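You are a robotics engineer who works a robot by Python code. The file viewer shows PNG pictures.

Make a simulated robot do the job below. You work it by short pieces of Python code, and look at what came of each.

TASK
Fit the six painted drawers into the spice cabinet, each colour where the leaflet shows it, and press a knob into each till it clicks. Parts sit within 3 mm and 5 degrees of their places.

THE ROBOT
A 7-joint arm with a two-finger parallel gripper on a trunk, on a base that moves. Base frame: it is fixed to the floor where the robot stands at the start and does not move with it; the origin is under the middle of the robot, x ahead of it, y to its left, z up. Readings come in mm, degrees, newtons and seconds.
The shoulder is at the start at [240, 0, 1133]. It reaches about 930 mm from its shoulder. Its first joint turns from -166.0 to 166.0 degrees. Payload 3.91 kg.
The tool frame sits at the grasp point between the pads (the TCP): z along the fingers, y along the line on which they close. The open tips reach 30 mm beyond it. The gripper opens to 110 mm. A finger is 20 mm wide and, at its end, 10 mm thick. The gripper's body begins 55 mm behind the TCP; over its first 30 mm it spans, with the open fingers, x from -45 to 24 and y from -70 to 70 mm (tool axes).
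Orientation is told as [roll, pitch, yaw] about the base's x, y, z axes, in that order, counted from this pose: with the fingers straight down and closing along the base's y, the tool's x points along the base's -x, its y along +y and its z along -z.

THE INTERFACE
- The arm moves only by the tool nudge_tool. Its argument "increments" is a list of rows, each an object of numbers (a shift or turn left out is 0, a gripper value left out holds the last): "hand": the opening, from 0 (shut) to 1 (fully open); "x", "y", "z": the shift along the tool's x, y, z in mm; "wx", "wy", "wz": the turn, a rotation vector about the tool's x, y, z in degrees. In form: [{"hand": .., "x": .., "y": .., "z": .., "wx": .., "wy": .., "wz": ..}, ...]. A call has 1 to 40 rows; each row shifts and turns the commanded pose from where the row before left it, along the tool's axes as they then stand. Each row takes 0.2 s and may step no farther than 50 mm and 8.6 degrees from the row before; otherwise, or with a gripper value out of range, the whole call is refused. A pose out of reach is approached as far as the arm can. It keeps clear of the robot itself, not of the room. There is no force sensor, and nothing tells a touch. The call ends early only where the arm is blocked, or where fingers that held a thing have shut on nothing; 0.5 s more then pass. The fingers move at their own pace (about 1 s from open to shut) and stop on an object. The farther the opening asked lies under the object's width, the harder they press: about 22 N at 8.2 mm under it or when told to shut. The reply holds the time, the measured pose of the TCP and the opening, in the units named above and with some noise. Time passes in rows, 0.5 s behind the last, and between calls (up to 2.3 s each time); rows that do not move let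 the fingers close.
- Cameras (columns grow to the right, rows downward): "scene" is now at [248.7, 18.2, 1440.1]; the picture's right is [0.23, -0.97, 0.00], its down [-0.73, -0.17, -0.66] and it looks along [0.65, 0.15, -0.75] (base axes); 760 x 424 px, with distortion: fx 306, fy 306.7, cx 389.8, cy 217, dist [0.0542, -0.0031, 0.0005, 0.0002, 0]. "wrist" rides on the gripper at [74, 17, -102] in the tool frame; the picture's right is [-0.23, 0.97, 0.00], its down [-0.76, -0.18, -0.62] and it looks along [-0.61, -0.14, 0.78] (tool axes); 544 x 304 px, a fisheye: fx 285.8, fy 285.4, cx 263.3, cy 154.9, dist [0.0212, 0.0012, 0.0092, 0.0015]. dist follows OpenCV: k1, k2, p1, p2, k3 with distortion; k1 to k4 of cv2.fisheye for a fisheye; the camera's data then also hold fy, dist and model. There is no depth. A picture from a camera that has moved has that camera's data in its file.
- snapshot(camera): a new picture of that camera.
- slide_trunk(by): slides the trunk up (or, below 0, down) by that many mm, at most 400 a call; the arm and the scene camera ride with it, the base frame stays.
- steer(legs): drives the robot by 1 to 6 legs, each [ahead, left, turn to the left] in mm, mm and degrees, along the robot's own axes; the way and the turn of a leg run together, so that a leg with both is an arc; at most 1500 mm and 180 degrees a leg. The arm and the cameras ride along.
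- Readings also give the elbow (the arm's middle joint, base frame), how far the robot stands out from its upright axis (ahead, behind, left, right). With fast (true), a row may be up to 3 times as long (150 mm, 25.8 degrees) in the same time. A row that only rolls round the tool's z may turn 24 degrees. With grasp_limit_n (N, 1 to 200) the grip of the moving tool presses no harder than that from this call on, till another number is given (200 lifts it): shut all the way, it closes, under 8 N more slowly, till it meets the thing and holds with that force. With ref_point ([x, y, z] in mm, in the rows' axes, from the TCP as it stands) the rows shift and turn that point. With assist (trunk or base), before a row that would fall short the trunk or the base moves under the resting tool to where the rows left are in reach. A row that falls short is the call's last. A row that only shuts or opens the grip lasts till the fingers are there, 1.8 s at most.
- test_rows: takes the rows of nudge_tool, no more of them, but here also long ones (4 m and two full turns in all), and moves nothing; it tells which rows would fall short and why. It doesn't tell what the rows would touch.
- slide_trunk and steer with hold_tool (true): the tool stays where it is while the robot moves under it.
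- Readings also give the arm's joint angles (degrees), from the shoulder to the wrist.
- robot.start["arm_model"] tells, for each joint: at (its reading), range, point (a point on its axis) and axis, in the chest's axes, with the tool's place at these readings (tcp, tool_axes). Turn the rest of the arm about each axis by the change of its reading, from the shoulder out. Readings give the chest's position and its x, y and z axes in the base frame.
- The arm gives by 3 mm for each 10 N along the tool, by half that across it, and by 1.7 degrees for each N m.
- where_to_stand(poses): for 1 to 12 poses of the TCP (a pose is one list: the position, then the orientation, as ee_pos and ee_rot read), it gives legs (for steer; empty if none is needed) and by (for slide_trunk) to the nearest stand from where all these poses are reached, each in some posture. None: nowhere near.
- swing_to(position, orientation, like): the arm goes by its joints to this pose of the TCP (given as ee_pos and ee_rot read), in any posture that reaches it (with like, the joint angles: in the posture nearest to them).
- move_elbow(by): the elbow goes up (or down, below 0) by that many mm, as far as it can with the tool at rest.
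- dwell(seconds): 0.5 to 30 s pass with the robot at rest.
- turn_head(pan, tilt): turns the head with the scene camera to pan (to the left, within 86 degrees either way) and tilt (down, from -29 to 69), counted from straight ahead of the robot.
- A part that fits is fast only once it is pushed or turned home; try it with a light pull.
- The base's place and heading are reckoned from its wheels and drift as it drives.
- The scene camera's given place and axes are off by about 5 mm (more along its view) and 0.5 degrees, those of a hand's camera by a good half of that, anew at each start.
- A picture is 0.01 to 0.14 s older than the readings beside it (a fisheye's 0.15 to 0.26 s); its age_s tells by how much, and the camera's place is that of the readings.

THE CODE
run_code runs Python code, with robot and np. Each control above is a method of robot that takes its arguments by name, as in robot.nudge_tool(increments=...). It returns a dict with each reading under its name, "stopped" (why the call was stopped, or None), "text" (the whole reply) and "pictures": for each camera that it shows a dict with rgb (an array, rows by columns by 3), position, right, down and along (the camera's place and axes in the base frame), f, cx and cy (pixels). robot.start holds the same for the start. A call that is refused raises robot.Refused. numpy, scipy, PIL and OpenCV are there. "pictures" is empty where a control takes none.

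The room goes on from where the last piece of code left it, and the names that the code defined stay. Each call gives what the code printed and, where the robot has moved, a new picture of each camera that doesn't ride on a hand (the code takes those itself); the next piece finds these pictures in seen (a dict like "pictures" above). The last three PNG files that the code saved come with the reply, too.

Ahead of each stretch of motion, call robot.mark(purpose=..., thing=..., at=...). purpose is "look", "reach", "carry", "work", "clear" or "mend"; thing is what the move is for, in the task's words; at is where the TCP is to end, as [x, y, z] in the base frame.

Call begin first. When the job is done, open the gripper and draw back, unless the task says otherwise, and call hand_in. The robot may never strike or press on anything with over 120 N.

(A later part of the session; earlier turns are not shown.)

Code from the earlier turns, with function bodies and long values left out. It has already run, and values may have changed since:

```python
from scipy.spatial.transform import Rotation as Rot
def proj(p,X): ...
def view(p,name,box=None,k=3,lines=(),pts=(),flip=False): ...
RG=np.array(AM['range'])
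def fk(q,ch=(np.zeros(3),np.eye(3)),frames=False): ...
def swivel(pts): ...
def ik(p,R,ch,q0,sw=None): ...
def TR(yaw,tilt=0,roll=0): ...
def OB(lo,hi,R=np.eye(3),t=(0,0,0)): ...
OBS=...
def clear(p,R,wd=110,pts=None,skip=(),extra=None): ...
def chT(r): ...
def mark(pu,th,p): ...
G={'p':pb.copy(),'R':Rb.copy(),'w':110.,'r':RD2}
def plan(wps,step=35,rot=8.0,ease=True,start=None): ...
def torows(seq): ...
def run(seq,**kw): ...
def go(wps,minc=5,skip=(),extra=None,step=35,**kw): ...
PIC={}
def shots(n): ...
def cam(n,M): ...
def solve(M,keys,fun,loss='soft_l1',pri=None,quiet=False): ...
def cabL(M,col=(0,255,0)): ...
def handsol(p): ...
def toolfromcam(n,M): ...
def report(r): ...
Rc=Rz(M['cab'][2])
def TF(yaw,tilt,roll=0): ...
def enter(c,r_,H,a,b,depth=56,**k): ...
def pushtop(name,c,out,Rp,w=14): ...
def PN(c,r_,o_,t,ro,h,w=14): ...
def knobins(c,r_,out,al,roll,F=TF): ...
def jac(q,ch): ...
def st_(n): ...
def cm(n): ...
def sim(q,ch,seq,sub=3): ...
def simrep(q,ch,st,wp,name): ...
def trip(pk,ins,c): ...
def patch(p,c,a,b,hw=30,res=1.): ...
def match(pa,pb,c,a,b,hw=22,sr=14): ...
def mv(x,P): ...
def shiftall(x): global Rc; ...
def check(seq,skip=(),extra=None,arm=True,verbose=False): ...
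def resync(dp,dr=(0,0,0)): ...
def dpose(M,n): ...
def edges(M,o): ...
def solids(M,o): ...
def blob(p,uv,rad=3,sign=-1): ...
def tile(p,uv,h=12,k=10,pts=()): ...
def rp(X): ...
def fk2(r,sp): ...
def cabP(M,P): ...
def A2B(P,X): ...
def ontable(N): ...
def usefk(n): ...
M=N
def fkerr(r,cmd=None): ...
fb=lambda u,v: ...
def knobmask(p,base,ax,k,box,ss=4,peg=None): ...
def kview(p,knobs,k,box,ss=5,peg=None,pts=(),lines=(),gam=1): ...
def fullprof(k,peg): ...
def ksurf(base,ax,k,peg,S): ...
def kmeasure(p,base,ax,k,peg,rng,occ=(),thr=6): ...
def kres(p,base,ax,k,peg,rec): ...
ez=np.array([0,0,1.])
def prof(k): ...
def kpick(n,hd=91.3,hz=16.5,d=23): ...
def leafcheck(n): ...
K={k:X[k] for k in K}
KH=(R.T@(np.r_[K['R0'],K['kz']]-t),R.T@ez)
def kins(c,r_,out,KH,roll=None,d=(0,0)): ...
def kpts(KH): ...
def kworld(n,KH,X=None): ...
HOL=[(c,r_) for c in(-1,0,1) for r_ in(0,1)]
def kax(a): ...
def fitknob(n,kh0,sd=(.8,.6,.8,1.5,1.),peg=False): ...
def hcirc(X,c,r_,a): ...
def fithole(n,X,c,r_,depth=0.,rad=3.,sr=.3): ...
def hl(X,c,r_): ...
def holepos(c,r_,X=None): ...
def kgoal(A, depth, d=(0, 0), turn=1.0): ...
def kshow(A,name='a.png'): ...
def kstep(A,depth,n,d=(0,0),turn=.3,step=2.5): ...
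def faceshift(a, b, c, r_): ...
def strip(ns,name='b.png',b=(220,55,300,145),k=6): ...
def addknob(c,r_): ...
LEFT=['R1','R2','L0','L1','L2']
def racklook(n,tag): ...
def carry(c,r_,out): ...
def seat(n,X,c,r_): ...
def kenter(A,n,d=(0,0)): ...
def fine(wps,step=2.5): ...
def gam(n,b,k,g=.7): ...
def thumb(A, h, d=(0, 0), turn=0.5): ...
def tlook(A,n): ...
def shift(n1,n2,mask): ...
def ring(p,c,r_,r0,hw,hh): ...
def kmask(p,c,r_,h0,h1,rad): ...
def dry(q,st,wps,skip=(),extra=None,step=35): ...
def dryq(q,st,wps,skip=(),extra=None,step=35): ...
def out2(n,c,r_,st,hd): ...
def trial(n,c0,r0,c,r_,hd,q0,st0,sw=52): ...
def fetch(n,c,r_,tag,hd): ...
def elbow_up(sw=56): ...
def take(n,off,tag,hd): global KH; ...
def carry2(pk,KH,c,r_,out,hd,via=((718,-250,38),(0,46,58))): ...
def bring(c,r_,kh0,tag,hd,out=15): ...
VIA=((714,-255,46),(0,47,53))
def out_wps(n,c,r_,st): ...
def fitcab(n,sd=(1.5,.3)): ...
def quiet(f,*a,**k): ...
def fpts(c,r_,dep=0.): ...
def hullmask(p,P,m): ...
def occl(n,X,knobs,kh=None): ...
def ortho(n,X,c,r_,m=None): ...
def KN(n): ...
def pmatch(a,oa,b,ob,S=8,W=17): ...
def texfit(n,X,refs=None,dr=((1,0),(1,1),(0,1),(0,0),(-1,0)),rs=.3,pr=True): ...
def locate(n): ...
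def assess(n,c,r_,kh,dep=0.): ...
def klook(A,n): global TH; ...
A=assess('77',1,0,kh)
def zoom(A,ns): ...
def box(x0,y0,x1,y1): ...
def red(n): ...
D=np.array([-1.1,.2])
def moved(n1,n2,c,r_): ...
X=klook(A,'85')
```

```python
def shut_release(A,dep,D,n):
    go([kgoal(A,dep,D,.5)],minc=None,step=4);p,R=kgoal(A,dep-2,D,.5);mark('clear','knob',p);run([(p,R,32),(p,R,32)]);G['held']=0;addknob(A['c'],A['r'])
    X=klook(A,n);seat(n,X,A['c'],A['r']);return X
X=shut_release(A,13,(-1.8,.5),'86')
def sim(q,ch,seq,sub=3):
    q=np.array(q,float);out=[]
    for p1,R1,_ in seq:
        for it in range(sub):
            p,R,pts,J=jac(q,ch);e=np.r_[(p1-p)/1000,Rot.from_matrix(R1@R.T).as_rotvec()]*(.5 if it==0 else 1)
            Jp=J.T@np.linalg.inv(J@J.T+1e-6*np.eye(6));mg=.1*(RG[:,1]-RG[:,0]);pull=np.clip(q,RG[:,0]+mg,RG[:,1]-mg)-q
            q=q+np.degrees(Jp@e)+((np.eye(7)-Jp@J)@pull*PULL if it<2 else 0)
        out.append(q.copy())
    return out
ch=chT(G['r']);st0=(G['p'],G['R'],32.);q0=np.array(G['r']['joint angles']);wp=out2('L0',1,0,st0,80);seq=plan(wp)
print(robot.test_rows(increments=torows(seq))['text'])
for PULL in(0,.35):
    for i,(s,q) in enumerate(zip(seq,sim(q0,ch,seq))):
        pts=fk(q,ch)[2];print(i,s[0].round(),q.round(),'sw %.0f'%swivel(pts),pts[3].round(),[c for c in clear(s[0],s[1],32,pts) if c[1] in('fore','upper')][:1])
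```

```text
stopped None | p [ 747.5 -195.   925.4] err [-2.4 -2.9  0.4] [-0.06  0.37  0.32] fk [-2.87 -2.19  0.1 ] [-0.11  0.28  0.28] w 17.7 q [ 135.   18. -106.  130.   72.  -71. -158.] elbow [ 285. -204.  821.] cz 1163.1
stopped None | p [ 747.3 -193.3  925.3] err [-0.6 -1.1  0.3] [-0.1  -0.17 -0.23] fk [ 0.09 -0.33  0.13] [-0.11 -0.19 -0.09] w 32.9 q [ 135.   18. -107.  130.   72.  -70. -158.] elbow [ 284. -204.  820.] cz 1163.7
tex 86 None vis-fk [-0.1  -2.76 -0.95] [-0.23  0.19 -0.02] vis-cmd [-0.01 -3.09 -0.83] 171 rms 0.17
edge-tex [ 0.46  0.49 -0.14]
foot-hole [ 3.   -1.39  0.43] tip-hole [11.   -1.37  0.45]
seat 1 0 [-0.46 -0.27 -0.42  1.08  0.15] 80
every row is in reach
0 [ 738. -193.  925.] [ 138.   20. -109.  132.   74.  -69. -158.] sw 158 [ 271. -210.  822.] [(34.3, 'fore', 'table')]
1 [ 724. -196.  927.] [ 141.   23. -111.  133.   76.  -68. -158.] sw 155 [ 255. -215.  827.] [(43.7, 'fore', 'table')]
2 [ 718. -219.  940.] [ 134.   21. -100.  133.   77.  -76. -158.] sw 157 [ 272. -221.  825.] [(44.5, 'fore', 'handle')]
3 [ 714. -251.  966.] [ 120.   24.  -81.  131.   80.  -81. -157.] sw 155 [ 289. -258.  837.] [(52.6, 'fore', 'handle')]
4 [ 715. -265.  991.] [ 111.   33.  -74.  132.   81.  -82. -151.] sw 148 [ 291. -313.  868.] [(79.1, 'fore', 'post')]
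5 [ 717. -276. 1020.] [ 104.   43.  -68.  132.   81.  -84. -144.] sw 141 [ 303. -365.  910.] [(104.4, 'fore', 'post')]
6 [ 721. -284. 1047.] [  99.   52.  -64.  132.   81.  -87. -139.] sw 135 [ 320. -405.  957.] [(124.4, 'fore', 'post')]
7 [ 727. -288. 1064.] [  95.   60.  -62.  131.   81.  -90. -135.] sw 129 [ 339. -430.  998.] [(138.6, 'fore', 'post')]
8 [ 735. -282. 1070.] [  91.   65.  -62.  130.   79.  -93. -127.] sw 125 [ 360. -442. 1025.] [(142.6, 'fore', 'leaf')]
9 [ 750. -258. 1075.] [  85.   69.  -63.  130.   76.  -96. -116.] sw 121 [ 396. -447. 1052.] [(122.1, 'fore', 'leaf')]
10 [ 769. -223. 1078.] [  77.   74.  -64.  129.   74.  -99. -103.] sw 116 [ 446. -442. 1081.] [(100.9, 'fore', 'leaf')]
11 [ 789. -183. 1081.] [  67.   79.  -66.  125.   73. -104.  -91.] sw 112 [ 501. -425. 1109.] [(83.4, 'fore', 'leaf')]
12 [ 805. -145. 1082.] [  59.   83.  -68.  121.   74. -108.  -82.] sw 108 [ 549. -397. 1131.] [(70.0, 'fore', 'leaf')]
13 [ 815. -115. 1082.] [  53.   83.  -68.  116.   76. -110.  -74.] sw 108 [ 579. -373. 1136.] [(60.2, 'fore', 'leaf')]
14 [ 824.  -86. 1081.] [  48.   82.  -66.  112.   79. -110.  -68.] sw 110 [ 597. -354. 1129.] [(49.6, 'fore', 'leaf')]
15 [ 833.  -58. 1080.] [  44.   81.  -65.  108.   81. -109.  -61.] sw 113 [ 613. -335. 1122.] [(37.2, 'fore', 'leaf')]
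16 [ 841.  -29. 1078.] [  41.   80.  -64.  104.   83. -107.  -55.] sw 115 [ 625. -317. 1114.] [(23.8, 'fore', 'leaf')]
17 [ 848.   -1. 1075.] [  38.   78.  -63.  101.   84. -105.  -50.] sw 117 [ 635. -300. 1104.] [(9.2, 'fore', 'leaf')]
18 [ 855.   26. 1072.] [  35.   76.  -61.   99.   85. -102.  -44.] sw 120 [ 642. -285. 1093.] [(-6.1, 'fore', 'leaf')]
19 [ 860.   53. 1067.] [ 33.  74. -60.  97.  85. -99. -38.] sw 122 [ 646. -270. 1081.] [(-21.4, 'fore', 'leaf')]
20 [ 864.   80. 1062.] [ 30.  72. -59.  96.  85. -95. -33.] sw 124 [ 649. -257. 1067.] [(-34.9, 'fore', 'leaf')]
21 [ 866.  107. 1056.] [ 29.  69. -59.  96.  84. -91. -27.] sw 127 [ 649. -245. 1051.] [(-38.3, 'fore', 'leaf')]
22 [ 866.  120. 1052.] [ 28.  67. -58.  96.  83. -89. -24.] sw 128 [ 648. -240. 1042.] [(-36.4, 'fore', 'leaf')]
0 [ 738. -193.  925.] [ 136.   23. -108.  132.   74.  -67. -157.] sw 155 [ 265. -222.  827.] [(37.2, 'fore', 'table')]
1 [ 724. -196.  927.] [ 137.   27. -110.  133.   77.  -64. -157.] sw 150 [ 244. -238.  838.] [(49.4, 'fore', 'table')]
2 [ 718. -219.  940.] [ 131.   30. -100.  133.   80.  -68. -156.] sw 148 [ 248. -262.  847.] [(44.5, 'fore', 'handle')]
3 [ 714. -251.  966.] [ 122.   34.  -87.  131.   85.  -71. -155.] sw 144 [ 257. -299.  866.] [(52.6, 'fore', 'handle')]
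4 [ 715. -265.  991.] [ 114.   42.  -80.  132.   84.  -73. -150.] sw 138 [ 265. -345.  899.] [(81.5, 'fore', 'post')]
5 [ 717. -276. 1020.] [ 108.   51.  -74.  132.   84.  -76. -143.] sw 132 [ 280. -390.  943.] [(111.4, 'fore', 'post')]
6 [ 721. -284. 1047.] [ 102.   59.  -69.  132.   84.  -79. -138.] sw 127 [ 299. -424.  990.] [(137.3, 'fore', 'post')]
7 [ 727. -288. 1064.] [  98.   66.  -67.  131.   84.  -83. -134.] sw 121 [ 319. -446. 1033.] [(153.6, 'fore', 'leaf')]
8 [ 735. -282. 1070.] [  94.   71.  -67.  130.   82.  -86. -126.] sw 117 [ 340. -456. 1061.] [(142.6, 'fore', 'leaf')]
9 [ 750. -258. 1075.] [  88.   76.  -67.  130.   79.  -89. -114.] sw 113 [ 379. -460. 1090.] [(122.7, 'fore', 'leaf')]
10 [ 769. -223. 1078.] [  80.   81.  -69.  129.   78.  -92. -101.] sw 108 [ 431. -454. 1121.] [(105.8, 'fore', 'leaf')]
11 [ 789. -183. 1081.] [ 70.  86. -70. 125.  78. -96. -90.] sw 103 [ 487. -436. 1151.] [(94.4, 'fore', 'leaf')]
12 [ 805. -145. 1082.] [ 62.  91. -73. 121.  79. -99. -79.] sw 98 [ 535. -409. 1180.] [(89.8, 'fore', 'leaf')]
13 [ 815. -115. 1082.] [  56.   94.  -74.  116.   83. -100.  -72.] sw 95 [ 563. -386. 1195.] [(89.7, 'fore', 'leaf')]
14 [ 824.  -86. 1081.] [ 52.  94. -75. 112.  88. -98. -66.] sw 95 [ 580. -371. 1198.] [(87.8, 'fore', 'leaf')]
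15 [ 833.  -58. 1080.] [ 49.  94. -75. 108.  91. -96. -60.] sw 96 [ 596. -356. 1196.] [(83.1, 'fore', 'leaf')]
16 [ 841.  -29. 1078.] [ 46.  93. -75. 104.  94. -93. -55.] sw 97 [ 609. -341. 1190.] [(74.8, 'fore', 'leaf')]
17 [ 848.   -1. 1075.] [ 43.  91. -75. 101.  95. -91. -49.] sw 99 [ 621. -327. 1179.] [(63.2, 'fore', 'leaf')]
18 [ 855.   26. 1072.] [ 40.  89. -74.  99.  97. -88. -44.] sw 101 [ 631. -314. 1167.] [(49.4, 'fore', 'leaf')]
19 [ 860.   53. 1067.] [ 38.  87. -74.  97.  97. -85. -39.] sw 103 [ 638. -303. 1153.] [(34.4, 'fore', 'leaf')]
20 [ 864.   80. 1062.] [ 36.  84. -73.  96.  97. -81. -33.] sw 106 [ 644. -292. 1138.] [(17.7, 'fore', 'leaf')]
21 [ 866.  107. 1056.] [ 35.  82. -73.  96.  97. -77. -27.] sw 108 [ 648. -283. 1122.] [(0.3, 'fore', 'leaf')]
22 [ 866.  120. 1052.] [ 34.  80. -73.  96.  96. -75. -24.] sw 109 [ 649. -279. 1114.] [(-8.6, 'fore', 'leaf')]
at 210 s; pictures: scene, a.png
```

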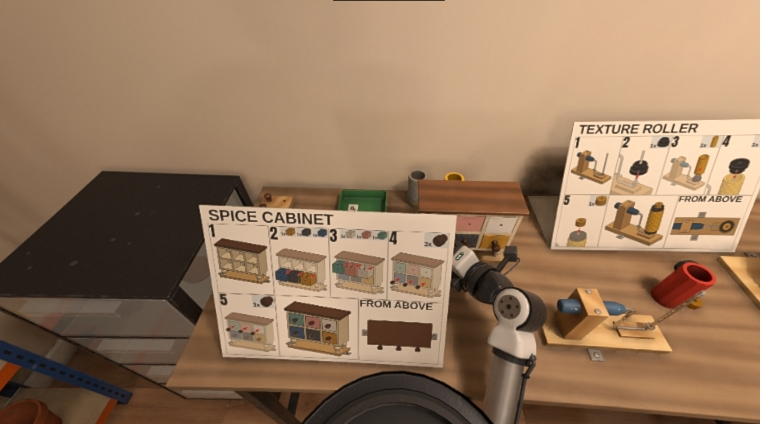

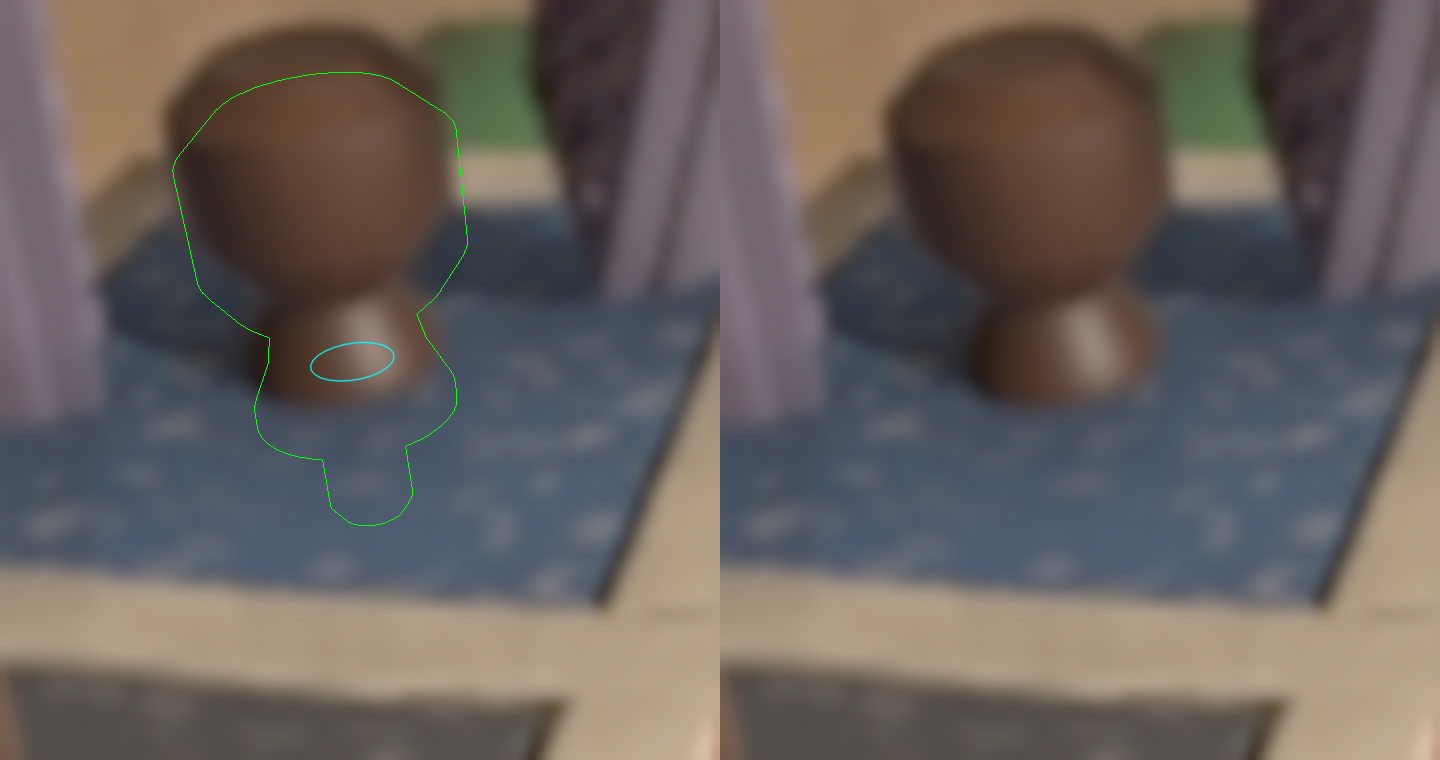

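```python
PULL=.25
for sw in(140,160,175):
    q=q0;o=[]
    for s in seq[:14]:
        q,_=ik(s[0],s[1],ch,q,sw);pts=fk(q,ch)[2];c=[c for c in clear(s[0],s[1],32,pts) if c[1] in('fore','upper')][0];o.append('%d%s'%(c[0],c[2][0]))
    print(sw,o)
def rackobs(n):
    for k in list(OBS):
        if k.startswith('rk'): del OBS[k]
    for m in LEFT:
        if m!=n: OBS['rk'+m]=OB((-8.5,-8.5,0),(8.5,8.5,24),t=np.r_[K[m],K['kz']])
rackobs('L0')
for hd in(70,80,90):
    pk=kpick('L0',hd,17.2);wp=out2('L0',1,0,st0,hd);q1,s1,tx=dryq(q0,st0,wp[:-1],skip=[('fing','cab'),('fing','kn10')]);print(hd,tx)
    q2,_=ik(s1[0],s1[1],ch,q1,60);print(q2.round(),fk(q2,ch)[2][3]);dry(q2,s1,[wp[-1],(pk[0]-pk[1][:,2]*25.6,pk[1]),pk],skip=[('fing','rack')]);print(clear(*pk,32)[:3])
```

```text
140 ['49h', '51h', '44h', '52h', '81p', '105p', '116p', '103t', '92t', '81t', '60p', '51p', '51l', '45l']
160 ['31t', '38t', '44h', '52h', '58t', '53t', '31t', '27t', '47t', '68t', '60p', '51p', '51l', '45l']
175 ['17t', '26t', '24t', '-22t', '-21t', '-25t', '-32t', '-36t', '-51t', '-53t', '-51l', '-46l', '-32l', '-19l']
70 14 [(16.1, 1, 'body', 'leaf'), (18.5, 3, 'fing', 'kn00'), (25.6, 1, 'bump', 'leaf'), (31.5, 11, 'fing', 'lid')] q [  58.   92.  -74.  118.   80. -101.  -76.] sw 96 elbow [ 554. -394. 1189.]
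[ 62. 123. -92. 118.  99. -70. -76.] [ 507.49 -358.06 1359.54]
17 [(-15.6, 16, 'upper', 'leaf'), (-15.2, 16, 'fore', 'leaf'), (4.2, 16, 'fing', 'rkL1'), (24.3, 16, 'fing', 'table')] q [  19.   89. -105.   93.   83.  -37.    9.] sw 80 elbow [ 686. -189. 1148.]
[(4.2, 'fing', 'rkL1'), (7.8, 'fing', 'rack'), (24.3, 'fing', 'table')]
80 14 [(16.1, 1, 'body', 'leaf'), (18.5, 3, 'fing', 'kn00'), (25.6, 1, 'bump', 'leaf'), (31.5, 11, 'fing', 'lid')] q [  58.   92.  -74.  118.   80. -101.  -76.] sw 96 elbow [ 554. -394. 1189.]
[ 62. 123. -92. 118.  99. -70. -76.] [ 507.49 -358.06 1359.54]
16 [(-28.3, 15, 'upper', 'leaf'), (-23.2, 15, 'fore', 'leaf'), (5.1, 15, 'fing', 'rkL1'), (24.3, 15, 'fing', 'table')] q [  19.   87. -103.   89.   95.  -40.  -13.] sw 83 elbow [ 685. -189. 1136.]
[(5.1, 'fing', 'rkL1'), (7.8, 'fing', 'rack'), (24.3, 'fing', 'table')]
90 14 [(16.1, 1, 'body', 'leaf'), (18.5, 3, 'fing', 'kn00'), (25.6, 1, 'bump', 'leaf'), (31.5, 11, 'fing', 'lid')] q [  58.   92.  -74.  118.   80. -101.  -76.] sw 96 elbow [ 554. -394. 1189.]
[ 62. 123. -92. 118.  99. -70. -76.] [ 507.49 -358.06 1359.54]
16 [(-43.1, 15, 'upper', 'leaf'), (-35.2, 15, 'fore', 'leaf'), (6.8, 15, 'fing', 'rkL1'), (24.3, 15, 'fing', 'table')] q [ 18.  84. -99.  84. 105. -46. -32.] sw 87 elbow [ 685. -182. 1121.]
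[(6.8, 'fing', 'rkL1'), (7.8, 'fing', 'rack'), (24.3, 'fing', 'table')]
at 210 s; pictures: none, as the robot has not moved
```

```python
mark('reach','knob',kpick('L0',85)[0]);r=robot.move_elbow(by=170.);report(r);print(r['text']);print(swivel(fk(np.array(r['joint angles']),chT(r))[2]))
```

```text
stopped None | p [ 747.3 -192.8  925.5] err [-0.6 -0.7  0.5] [-0.1  -0.17 -0.13] fk [ 0.27 -0.39  0.22] [-0.11 -0.14 -0.06] w 32.9 q [ 133.   21. -106.  130.   73.  -68. -157.] elbow [ 276. -220.  821.] cz 1163.4
time_s: 210.1
ee_pos: [765.4, -99.0, 925.5]
ee_rot: [-70.5, 23.4, 139.8]
grip_width: 32.9
joint angles: [132.8, 20.9, -105.7, 130.5, 73.1, -67.5, -156.9]
elbow: [300.7, -184.7, 820.6]
out of reach, approached as far as the arm can: row 1
trunk travel left (down, up): [-678.0, 5.0]
robot x, y, heading: [103.7, -94.9, 7.4]
stands out: [685.0, 340.0, 340.0, 340.0]
chest position: [245.0, -79.7, 1163.4]
chest axes: [[0.9918, 0.1278, 0.0001], [-0.1278, 0.9918, 0.0002], [-0.0001, -0.0002, 1.0]]
head pan, tilt: [3.1, 47.9]
156.98260673546366
at 210 s; pictures: scene
```

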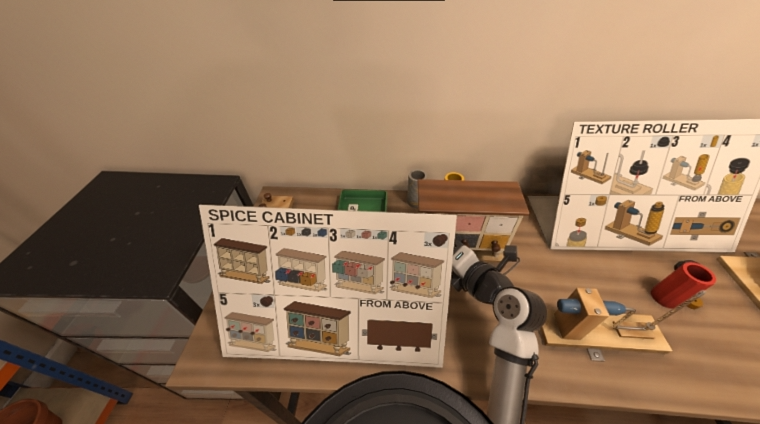

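```python
def simb(q,ch,seq):
    out=[]
    for s in seq:
        q=sim(q,ch,[s])[0]
        for k in range(25):
            pts=fk(q,ch)[2];e=pts[3]
            if e[0]<276 and e[1]>-300: q,_=ik(s[0],s[1],ch,q,swivel(pts)+1)
            else: break
        out.append(q)
    return out
q0=np.array(G['r']['joint angles']);p,R=G['p'],G['R'];PULL=0
wp=[(p-Rc[:,0]*22+[0,-6,8],R,32,16),((718,-250,p[2]+56),TF(0,46,50)),((728,-288,1066),TF(-12,35,25),32),((810,-130,1082),TF(-45,25,10))]
seq=plan(wp);print(robot.test_rows(increments=torows(seq))['text'])
for i,(s,q) in enumerate(zip(seq,simb(q0,ch,seq))):
    pts=fk(q,ch)[2];cl=clear(s[0],s[1],32,pts);print(i,s[0].round(),'sw %.0f'%swivel(pts),pts[3].round(),[c for c in cl if c[1] in('fore','upper')][:1],cl[:3])
```

```text
every row is in reach
0 [ 739. -193.  926.] sw 160 [ 278. -200.  818.] [(31.1, 'fore', 'table')] [(-0.0, 'fing', 'kn10'), (10.9, 'fing', 'cab'), (24.0, 'fing', 'kn00')]
1 [ 727. -198.  932.] sw 163 [ 278. -186.  815.] [(36.2, 'fore', 'table')] [(3.0, 'fing', 'kn10'), (17.1, 'body', 'leaf'), (23.6, 'fing', 'cab')]
2 [ 721. -217.  948.] sw 172 [ 327. -165.  806.] [(29.4, 'fore', 'table')] [(18.0, 'fing', 'kn00'), (21.2, 'fing', 'kn10'), (23.9, 'body', 'leaf')]
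3 [ 718. -245.  975.] sw 159 [ 313. -249.  831.] [(56.7, 'fore', 'table')] [(22.9, 'fing', 'kn00'), (33.9, 'fing', 'cab'), (37.0, 'fing', 'lid')]
4 [ 718. -261.  999.] sw 151 [ 313. -310.  864.] [(82.3, 'fore', 'table')] [(30.1, 'fing', 'lid'), (33.3, 'fing', 'cab'), (43.8, 'fing', 'kn00')]
5 [ 720. -274. 1027.] sw 144 [ 324. -361.  905.] [(104.7, 'fore', 'post')] [(30.2, 'fing', 'lid'), (33.3, 'fing', 'cab'), (50.8, 'body', 'leaf')]
6 [ 724. -284. 1051.] sw 138 [ 339. -399.  948.] [(119.4, 'fore', 'post')] [(34.0, 'fing', 'lid'), (37.1, 'fing', 'cab'), (54.0, 'body', 'leaf')]
7 [ 728. -288. 1066.] sw 133 [ 356. -423.  986.] [(129.4, 'fore', 'post')] [(38.7, 'fing', 'lid'), (41.4, 'fing', 'cab'), (54.7, 'body', 'leaf')]
8 [ 734. -283. 1071.] sw 130 [ 373. -433. 1008.] [(131.4, 'fore', 'post')] [(39.4, 'fing', 'lid'), (41.9, 'fing', 'cab'), (51.4, 'body', 'leaf')]
9 [ 745. -265. 1075.] sw 126 [ 401. -439. 1032.] [(125.9, 'fore', 'leaf')] [(37.6, 'fing', 'lid'), (39.5, 'fing', 'cab'), (41.0, 'bump', 'leaf')]
10 [ 760. -238. 1078.] sw 121 [ 442. -437. 1057.] [(105.9, 'fore', 'leaf')] [(28.5, 'bump', 'leaf'), (35.2, 'fing', 'lid'), (36.6, 'fing', 'cab')]
11 [ 778. -200. 1081.] sw 117 [ 492. -424. 1083.] [(84.8, 'fore', 'leaf')] [(29.2, 'bump', 'leaf'), (31.7, 'fing', 'lid'), (32.8, 'fing', 'cab')]
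12 [ 799. -155. 1082.] sw 113 [ 546. -395. 1106.] [(64.1, 'fore', 'leaf')] [(32.6, 'fing', 'cab'), (32.6, 'fing', 'lid'), (44.5, 'body', 'leaf')]
13 [ 810. -130. 1082.] sw 112 [ 573. -375. 1117.] [(53.9, 'fore', 'leaf')] [(33.4, 'fing', 'cab'), (33.4, 'fing', 'lid'), (53.9, 'fore', 'leaf')]
at 210 s; pictures: scene
```

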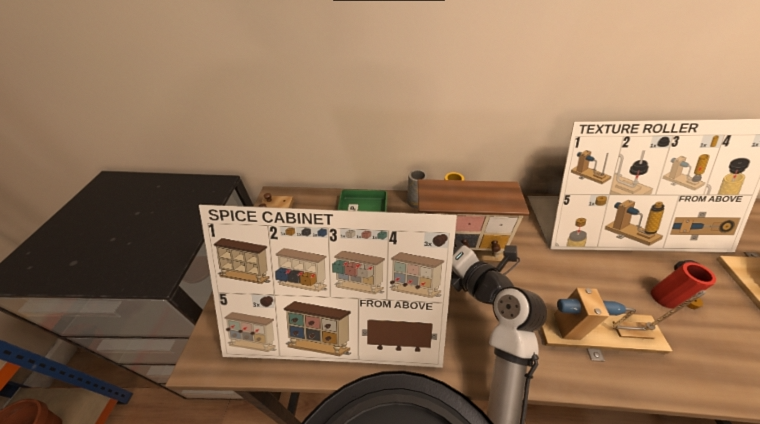

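```python
wp[0]=(p-Rc[:,0]*24+[0,-7,4],R,32,16);PULL=.25
go(wp,minc=8,skip=[('fing','cab'),('fing','kn10')]);r=G['r'];q=np.array(r['joint angles']);ch=chT(r);print(r['time_s'],swivel(fk(q,ch)[2]))
hd=85;pk=kpick('L0',hd,17.2);w2=out2('L0',1,0,st0,hd)[-1:]
for PULL in(0,.35):
    dry(q,(G['p'],G['R'],32),w2)
PULL=.35
for sw in(90,80,70):
    q2,_=ik(G['p'],G['R'],ch,q,sw);print(sw,fk(q2,ch)[2][3]);dry(q2,(G['p'],G['R'],32),w2)
```

```text
14 rows; clearance [(17.8, 1, 'body', 'leaf'), (19.4, 2, 'fing', 'kn00'), (26.7, 1, 'bump', 'leaf'), (30.0, 5, 'fing', 'lid'), (38.3, 1, 'wr', 'leaf')] q [  58.   93.  -74.  118.   81. -101.  -75.] sw 96
Traceback (most recent call last):
  File "code148", line 2, in <module>
    go(wp,minc=8,skip=[('fing','cab'),('fing','kn10')]);r=G['r'];q=np.array(r['joint angles']);ch=chT(r);print(r['time_s'],swivel(fk(q,ch)[2]))
    ~~^^^^^^^^^^^^^^^^^^^^^^^^^^^^^^^^^^^^^^^^^^^^^^^^^
  File "code14", line 52, in go
    return run(seq,**kw)
  File "code14", line 46, in run
    r=robot.nudge_tool(increments=rows,**kw);G['p'],G['R'],G['w']=part[-1];report(r)
Refused: row 13 steps farther than a row can; nothing moved
at 210 s; pictures: scene
```

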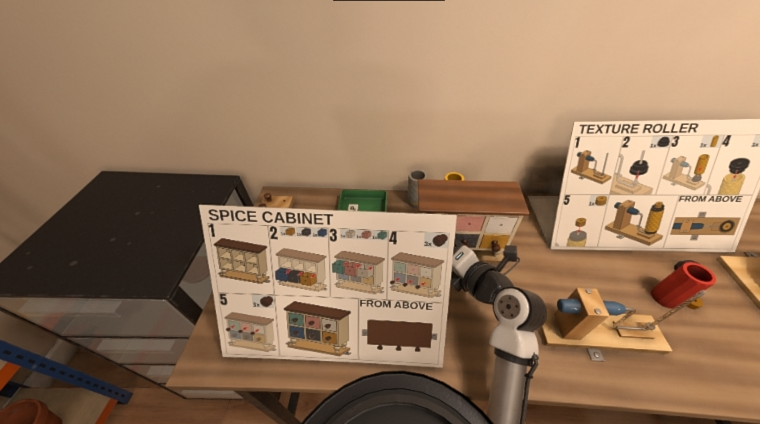

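```python
go(wp,minc=8,skip=[('fing','cab'),('fing','kn10')],step=30);r=G['r'];q=np.array(r['joint angles']);ch=chT(r);print(r['time_s'],swivel(fk(q,ch)[2]))
hd=85;pk=kpick('L0',hd,17.2);w2=out2('L0',1,0,st0,hd)[-1:]
for PULL in(0,.35):
    dry(q,(G['p'],G['R'],32),w2)
PULL=.35
for sw in(90,80,70):
    q2,_=ik(G['p'],G['R'],ch,q,sw);print(sw,fk(q2,ch)[2][3]);dry(q2,(G['p'],G['R'],32),w2)
```

```text
15 rows; clearance [(14.9, 3, 'fing', 'kn00'), (17.9, 1, 'body', 'leaf'), (26.6, 1, 'bump', 'leaf'), (29.3, 5, 'fing', 'lid'), (38.4, 1, 'wr', 'leaf')] q [  58.   93.  -74.  118.   81. -100.  -75.] sw 95
stopped None | p [ 811.  -129.7 1082.5] err [1.  0.3 0.5] [-0.26 -0.23  0.01] fk [ 1.12 -0.61  0.2 ] [-0.33 -0.13 -0.18] w 32.9 q [ 58.  96. -76. 118.  82. -98. -75.] elbow [ 551. -395. 1206.] cz 1162.4
214.0 92.34305019440922
10 [(-18.5, 9, 'fore', 'leaf'), (20.8, 9, 'upper', 'leaf'), (32.4, 0, 'fing', 'lid'), (34.7, 0, 'fing', 'cab')] q [ 32.  78. -70.  93.  97. -79. -30.] sw 112 elbow [ 651. -268. 1102.]
10 [(-5.2, 9, 'fore', 'leaf'), (30.9, 9, 'upper', 'leaf'), (32.4, 0, 'fing', 'lid'), (34.7, 0, 'fing', 'cab')] q [ 33.  82. -74.  93. 101. -75. -31.] sw 107 elbow [ 651. -275. 1120.]
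90 [ 545.6  -395.82 1218.98]
10 [(-2.3, 9, 'fore', 'leaf'), (32.4, 0, 'fing', 'lid'), (32.9, 9, 'upper', 'leaf'), (34.7, 0, 'fing', 'cab')] q [ 33.  82. -74.  93. 101. -75. -31.] sw 106 elbow [ 651. -276. 1124.]
80 [ 532.35 -391.68 1267.46]
10 [(20.3, 9, 'fore', 'leaf'), (32.4, 0, 'fing', 'lid'), (34.7, 0, 'fing', 'cab'), (49.7, 9, 'upper', 'leaf')] q [ 35.  88. -80.  93. 107. -69. -32.] sw 99 elbow [ 649. -284. 1154.]
70 [ 519.35 -378.9  1314.47]
10 [(32.4, 0, 'fing', 'lid'), (34.7, 0, 'fing', 'cab'), (35.3, 9, 'fore', 'leaf'), (59.5, 0, 'body', 'leaf')] q [ 35.  91. -83.  93. 111. -66. -34.] sw 94 elbow [ 647. -286. 1175.]
at 214 s; pictures: scene
```

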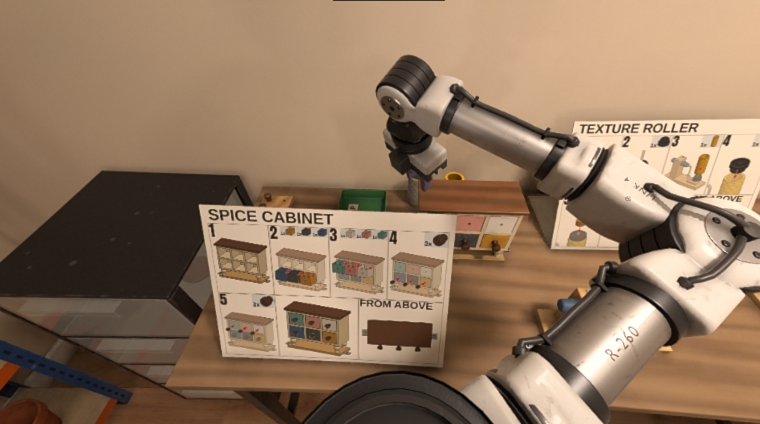

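```python
stn=(G['p'],G['R'],32.)
for hd in(78,85):
  pk=kpick('L0',hd,17.2)
  for lp in((868,60,1075),(868,120,1105),(862,170,1130),(868,120,1120)):
    PULL=0;q1,s1,tx=dryq(q,stn,[(lp,TR(hd+4,36))]);print(hd,lp,tx[:70])
    PULL=.35;q2,_=ik(s1[0],s1[1],ch,q1,52);q3,s3,tx=dryq(q2,s1,[(pk[0]-pk[1][:,2]*25.6,pk[1]),pk],skip=[('fing','rack'),('fing','rkL1'),('fing','table')]);print('     ',q2.round(),fk(q2,ch)[2][3][2].round(),tx)
```

```text
78 (868, 60, 1075) 10 [(11.6, 9, 'fore', 'leaf'), (33.0, 0, 'fing', 'lid'), (34.9, 0, 'fi
      [  40.  124. -110.   98.  154.  -43.  -55.] 1351.0 9 [(27.3, 8, 'fore', 'leaf'), (46.1, 8, 'fing', 'rkL2'), (58.3, 8, 'cam', 'tray'), (59.2, 8, 'upper', 'leaf')] q [  12.  103. -121.   90.  118.  -23.  -18.] sw 59 elbow [ 686. -154. 1226.]
78 (868, 120, 1105) 10 [(10.8, 9, 'fore', 'leaf'), (29.2, 9, 'upper', 'leaf'), (35.3, 0, '
      [  34.  124. -107.   94.  150.  -45.  -46.] 1355.0 9 [(25.8, 8, 'fore', 'leaf'), (46.1, 8, 'fing', 'rkL2'), (55.1, 8, 'upper', 'leaf'), (58.3, 8, 'cam', 'tray')] q [  13.  102. -120.   90.  116.  -24.  -17.] sw 60 elbow [ 686. -156. 1221.]
78 (862, 170, 1130) 10 [(7.6, 9, 'upper', 'leaf'), (13.0, 9, 'fore', 'leaf'), (37.3, 0, 'f
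      [  28.  124. -105.   91.  147.  -46.  -38.] 1356.0 9 [(23.9, 8, 'fore', 'leaf'), (46.1, 8, 'fing', 'rkL2'), (49.9, 8, 'upper', 'leaf'), (58.3, 8, 'cam', 'tray')] q [  13.  101. -118.   90.  114.  -25.  -16.] sw 62 elbow [ 686. -160. 1216.]
78 (868, 120, 1120) 10 [(19.4, 9, 'fore', 'leaf'), (31.0, 9, 'upper', 'leaf'), (36.1, 0, '
      [  35.  124. -105.   94.  149.  -47.  -45.] 1356.0 9 [(24.7, 8, 'fore', 'leaf'), (46.1, 8, 'fing', 'rkL2'), (52.0, 8, 'upper', 'leaf'), (58.3, 8, 'cam', 'tray')] q [  13.  102. -119.   90.  115.  -25.  -16.] sw 61 elbow [ 686. -158. 1218.]
85 (868, 60, 1075) 10 [(12.3, 9, 'fore', 'leaf'), (33.1, 0, 'fing', 'lid'), (34.9, 0, 'fi
      [  39.  123. -111.   94.  158.  -48.  -64.] 1347.0 9 [(24.1, 8, 'fore', 'leaf'), (39.7, 8, 'upper', 'leaf'), (45.1, 8, 'fing', 'rkL2'), (54.8, 8, 'cam', 'tray')] q [  13.   99. -117.   86.  124.  -29.  -33.] sw 64 elbow [ 688. -160. 1205.]
85 (868, 120, 1105) 10 [(9.7, 9, 'fore', 'leaf'), (22.8, 9, 'upper', 'leaf'), (35.3, 0, 'f
      [  32.  124. -109.   91.  156.  -49.  -57.] 1354.0 9 [(22.5, 8, 'fore', 'leaf'), (36.6, 8, 'upper', 'leaf'), (45.1, 8, 'fing', 'rkL2'), (54.8, 8, 'cam', 'tray')] q [  14.   99. -116.   86.  123.  -30.  -32.] sw 64 elbow [ 688. -162. 1202.]
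85 (862, 170, 1130) 10 [(3.6, 9, 'upper', 'leaf'), (10.4, 9, 'fore', 'leaf'), (37.3, 0, 'f
      [  27.  124. -107.   88.  153.  -50.  -49.] 1355.0 9 [(20.2, 8, 'fore', 'leaf'), (32.3, 8, 'upper', 'leaf'), (45.1, 8, 'fing', 'rkL2'), (54.8, 8, 'cam', 'tray')] q [  14.   98. -115.   86.  121.  -31.  -31.] sw 66 elbow [ 688. -164. 1197.]
85 (868, 120, 1120) 10 [(17.7, 9, 'fore', 'leaf'), (25.0, 9, 'upper', 'leaf'), (36.1, 0, '
      [  33.  124. -107.   90.  155.  -51.  -55.] 1355.0 9 [(21.0, 8, 'fore', 'leaf'), (33.7, 8, 'upper', 'leaf'), (45.1, 8, 'fing', 'rkL2'), (54.8, 8, 'cam', 'tray')] q [  14.   98. -116.   86.  122.  -30.  -32.] sw 65 elbow [ 688. -163. 1199.]
at 214 s; pictures: none, as the robot has not moved
```

```python
def elbow_up(sw=56,top=1340):
    r=G['r'];ch=chT(r);q=np.array(r['joint angles']);q2,_=ik(G['p'],G['R'],ch,q,sw);dz=min(fk(q2,ch)[2][3][2]-8,top)-fk(q,ch)[2][3][2]
    if dz>15: r=robot.move_elbow(by=float(dz));report(r)
    print('swivel',swivel(fk(np.array(r['joint angles']),chT(r))[2]))
hd=82;pk=kpick('L0',hd,17.2);PULL=0
go([((872,50,1092),TR(90,35),30)],minc=12);elbow_up(52);PULL=.4
go([(pk[0]-pk[1][:,2]*25,pk[1])],minc=12);shots('87');usefk('87');off=racklook('L0','87');PULL=.3
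```

```text
10 rows; clearance [(25.9, 9, 'fore', 'leaf'), (34.0, 0, 'fing', 'lid'), (35.6, 0, 'fing', 'cab'), (60.4, 0, 'body', 'leaf'), (63.5, 9, 'upper', 'leaf')] q [ 38.  82. -67.  92. 103. -85. -36.] sw 112
stopped None | p [ 872.3   48.4 1092.1] err [ 0.3 -1.6  0.1] [-0.1  -0.08 -0.06] fk [ 0.84 -1.95  0.61] [-0.06 -0.17 -0.14] w 29.7 q [ 38.  82. -67.  92. 103. -85. -36.] elbow [ 636. -304. 1121.] cz 1161.3
stopped None | p [ 872.1   49.1 1091.8] err [ 0.1 -0.9 -0.2] [-0.1  -0.16 -0.01] fk [ 0.44 -1.26  0.32] [-0.05 -0.25 -0.03] w 29.7 q [  40.  121. -107.   92.  153.  -53.  -62.] elbow [ 595. -288. 1340.] cz 1164.0
swivel 56.300387406809016
9 rows; clearance [(13.9, 8, 'fing', 'rkL1'), (27.5, 8, 'fing', 'rack'), (34.0, 8, 'fore', 'leaf'), (44.0, 8, 'fing', 'table'), (51.5, 8, 'fing', 'rkL2')] q [  16.  102. -116.   91.  120.  -28.  -26.] sw 63
stopped None | p [852.5 241.3 913.1] err [ 1.1  0.3 -0.7] [-0.   0.  -0.1] fk [ 0.53 -0.23 -0.44] [-0.11 -0.06 -0.01] w 29.7 q [  16.  102. -117.   91.  121.  -28.  -26.] elbow [ 683. -173. 1224.] cz 1163.7
vis-cmd [ 0.77 -0.57  0.06] vis-fk [ 0.24 -0.34  0.5 ] [73, 40, 70]
at 221 s; pictures: scene, a.png
```

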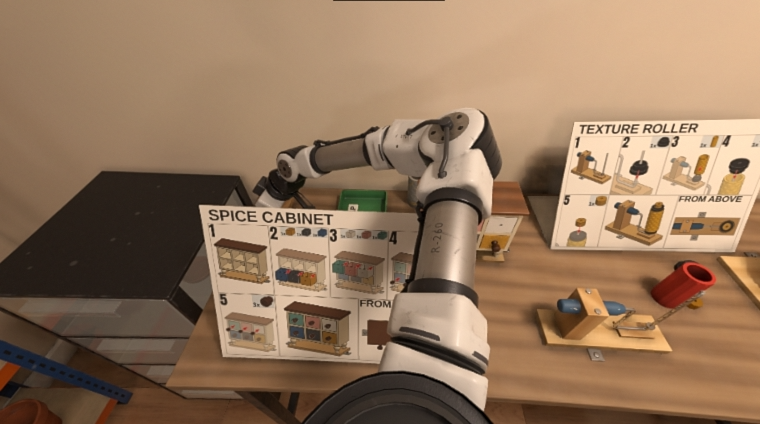

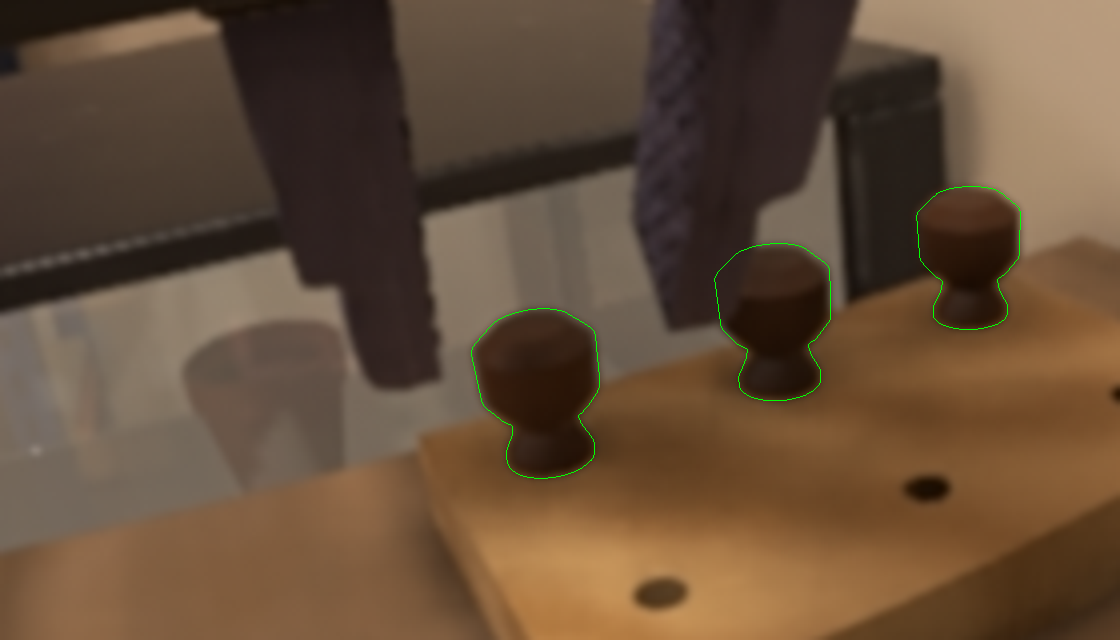

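```python
kh0=take('L0',off,'88',82);strip(['46','57','74','88'],'a.png',k=5)
def khpick(n,tag):
    # knob in the hand: height above the rack from the joints, the rest from the picture
    t,R=PIC['w'+tag]['fk'];p=cam('w'+tag,dict(M,**{'ew'+tag:np.zeros(6)}));Y={'s':np.array(K[n],float)};b=lambda Y:np.r_[Y['s'],K['kz']]
    for rg in(4,2.5,1.5):
        rc=kmeasure(p,b(Y),ez,K['k'],None,rg,handsol(PIC['w'+tag]));Y=solve(Y,['s'],lambda Y:kres(p,b(Y),ez,K['k'],None,rc),'c',quiet=True)
    a=R.T@ez;k=np.r_[R.T@(b(Y)-t),np.degrees(np.arctan2(-a[0],-a[2])),np.degrees(a[1])];print(n,'z',t[2].round(2),PIC['w'+tag]['tool'][0][2].round(2),PIC['w'+tag]['cmd'][0][2].round(2),'xy-K',Y['s']-K[n],len(rc),k);return k
KP={n:khpick(n,t) for n,t in(('R0','46'),('R1','57'),('R2','74'),('L0','88'))}
for kn,c,ns in(('R0',-1,('48','49','50')),('R1',0,('59','62','63','64','65')),('R2',1,('78','79','80','82','83'))):
    k=KP[kn];n0={-1:'47',0:'58',1:'77'}[c];hp=quiet(fithole,n0,quiet(locate,n0),c,0,0,3.,.15)['hp'][:3]-([0,.2,.5] if c==1 else 0)
    for n in ns:
        Xn=quiet(locate,n);t,R=toolfromcam('w'+n,Xn);e=Rc.T@(t+R@(k[:3]-8*kax(k[3:]))-holepos(c,0))-hp;far=Rc.T@R@[-.788,0,.616];sd=Rc.T@R[:,1];print(n,e,'far %.2f side %.2f'%(e[1:]@far[1:],e[1:]@sd[1:]))
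```

```text
3 rows; clearance [(7.1, 2, 'fing', 'rkL1'), (24.2, 2, 'fing', 'table'), (26.0, 2, 'fore', 'leaf'), (46.8, 2, 'upper', 'leaf'), (47.5, 2, 'fing', 'rkL2')] q [  13.  100. -118.   88.  120.  -27.  -26.] sw 62
stopped None | p [852.9 258.2 894. ] err [ 0.2  1.3 -0. ] [-0.   0.  -0.1] fk [-0.29  0.23 -0.22] [-0.13  0.05  0.  ] w 29.7 q [  13.  100. -118.   88.  120.  -27.  -26.] elbow [ 688. -158. 1206.] cz 1163.8
stopped None | p [852.9 258.  894. ] err [ 0.2  1.1 -0. ] [-0.  0. -0.] fk [ 0.26 -0.22  0.29] [-0.12  0.08 -0.05] w 17.3 q [  13.  100. -118.   88.  120.  -27.  -26.] elbow [ 688. -160. 1211.] cz 1163.7
(array([10.59, -0.  , 36.55]), array([-0.62, -0.  , -0.79])) fk [ 0.26 -0.22  0.29]
R0 z 892.61 892.8 892.29 xy-K [0.42 0.82] 26 [ 9.1   0.62 35.9  38.06  0.09]
R1 z 894.75 893.7 894.67 xy-K [1.42 1.21] 29 [ 9.67  0.1  38.11 37.9  -0.01]
R2 z 894.27 894.6 893.39 xy-K [1.75 0.77] 28 [10.69  0.07 36.76 38.09  0.03]
L0 z 894.3 894.0 894.01 xy-K [-1.01  0.27] 27 [10.82  0.48 36.66 37.94  0.03]
48 [-4.91  0.31 -0.84] far 0.84 side -0.31
49 [ 1.43  1.14 -0.68] far 0.68 side -1.13
50 [ 2.87  0.55 -0.64] far 0.64 side -0.55
59 [ 0.27 -0.61 -2.11] far 1.66 side 1.45
62 [-0.72  0.28 -0.99] far 1.02 side 0.17
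63 [ 2.13  0.35 -1.23] far 1.26 side 0.20
64 [ 4.68  0.39 -1.16] far 1.22 side 0.14
65 [ 8.19  0.39 -1.03] far 1.10 side 0.09
78 [-2.37  0.72  0.37] far 0.44 side -0.69
79 [ 0.46 -0.48  1.05] far -0.95 side -0.66
80 [ 0.52 -0.72  0.87] far -1.06 side -0.39
82 [ 1.54 -2.42  1.16] far -2.68 side 0.22
83 [ 5.96 -2.06  1.07] far -2.32 side 0.12
at 223 s; pictures: scene, a.png
```

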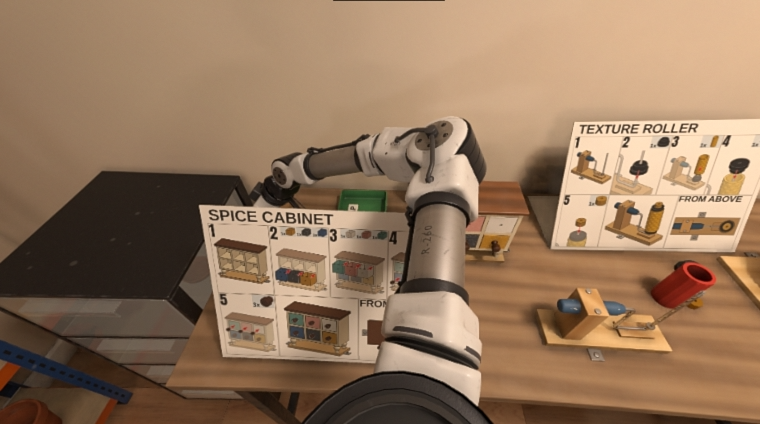

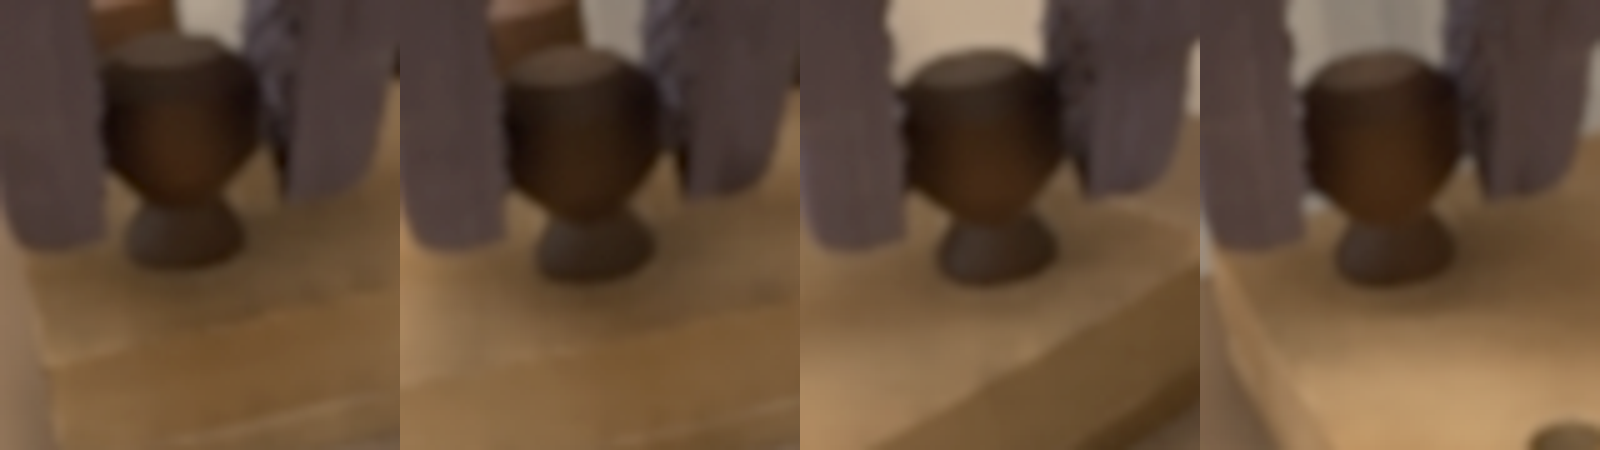

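```python
def bring(c,r_,kh0,tag,hd,out=15):
    mark('carry','knob',kins(c,r_,0,KH)[0])
    go(carry2((G['p'],G['R']),KH,c,r_,out,hd,VIA),minc=5,extra=np.array([KH[0]-8*KH[1],KH[0]]),skip=[('held','rack'),('held','table'),('fing','rack'),('held','cab')]);shots(tag);usefk(tag)
    kh=fitknob(tag,kh0,sd=(.6,.6,.6,.6,1.))['kh'];A=assess(tag,c,r_,kh);kshow(A);view(cam('w'+tag,A['X']),'b.png',(0,0,544,260),2.5,cabL(A['X']),[holepos(*h) for h in HOL],flip=True);return A
def carry2(pk,KH,c,r_,out,hd,via):
    ins=kins(c,r_,out,KH,d=(1.5,.4))
    return [(pk[0]+[0,0,18],None,None,14),(pk[0]+[0,-8,85],None),((.5*(pk[0][0]+835),70,1060),TR(min(hd+15,100),32)),((805,-140,1082),TF(-45,25,10)),((724,-294,1070),TF(-12,35,25 if c>=0 else 5))]+([(np.add(via[0],[0,0,ins[0][2]]),TF(*via[1]))] if c==1 else [])+[(ins[0]+[-10,-4,10],ins[1]),(*ins,None,10)]
print(KP['L0']);dry(G['r']['joint angles'],(G['p'],G['R'],18),carry2((G['p'],G['R']),KH,-1,1,15,82,VIA),extra=np.array([KH[0]-8*KH[1],KH[0]]),skip=[('held','rack'),('held','table'),('fing','rack'),('held','cab')])
A=bring(-1,1,kh0,'89',82)
```

```text
[10.82  0.48 36.66 37.94  0.03]
27 [(13.1, 0, 'fing', 'rkL1'), (16.0, 23, 'held', 'lid'), (17.6, 19, 'bump', 'leaf'), (20.5, 26, 'fing', 'cab')] q [ 111.   85.  -97.  139.   50.  -45. -140.] sw 92 elbow [ 238. -456. 1126.]
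27 rows; clearance [(13.4, 0, 'fing', 'rkL1'), (16.0, 23, 'held', 'lid'), (17.6, 19, 'bump', 'leaf'), (20.5, 26, 'fing', 'cab'), (27.0, 23, 'fing', 'lid')] q [ 111.   85.  -97.  139.   50.  -45. -140.] sw 92
stopped None | p [ 731.7 -313.   989.1] err [-0.8 -0.2  0.6] [-0.12 -0.1  -0.05] fk [ 0.69 -0.48  1.29] [-0.2  -0.18  0.01] w 17.5 q [ 111.   83.  -96.  139.   51.  -46. -141.] elbow [ 237. -459. 1114.] cz 1161.6
rms 0.81 69
  kh [10.65  0.29 36.58 36.85  0.21] +- [0.17 0.06 0.34 0.46 0.32]
tex 89 None vis-fk [-1.65 -1.73 -0.67] [-0.08  0.22 -0.07] vis-cmd [-0.96 -2.21  0.62] 227 rms 0.11
edge-tex [ 0.45  0.68 -0.03]
hole [ 0.   -0.05  0.65  2.94] tip-hole [-7.97 -1.04  0.31] foot-hole [-15.97  -1.06   0.48] axis deg [-0.12  1.23]
at 228 s; pictures: scene, a.png, b.png
```

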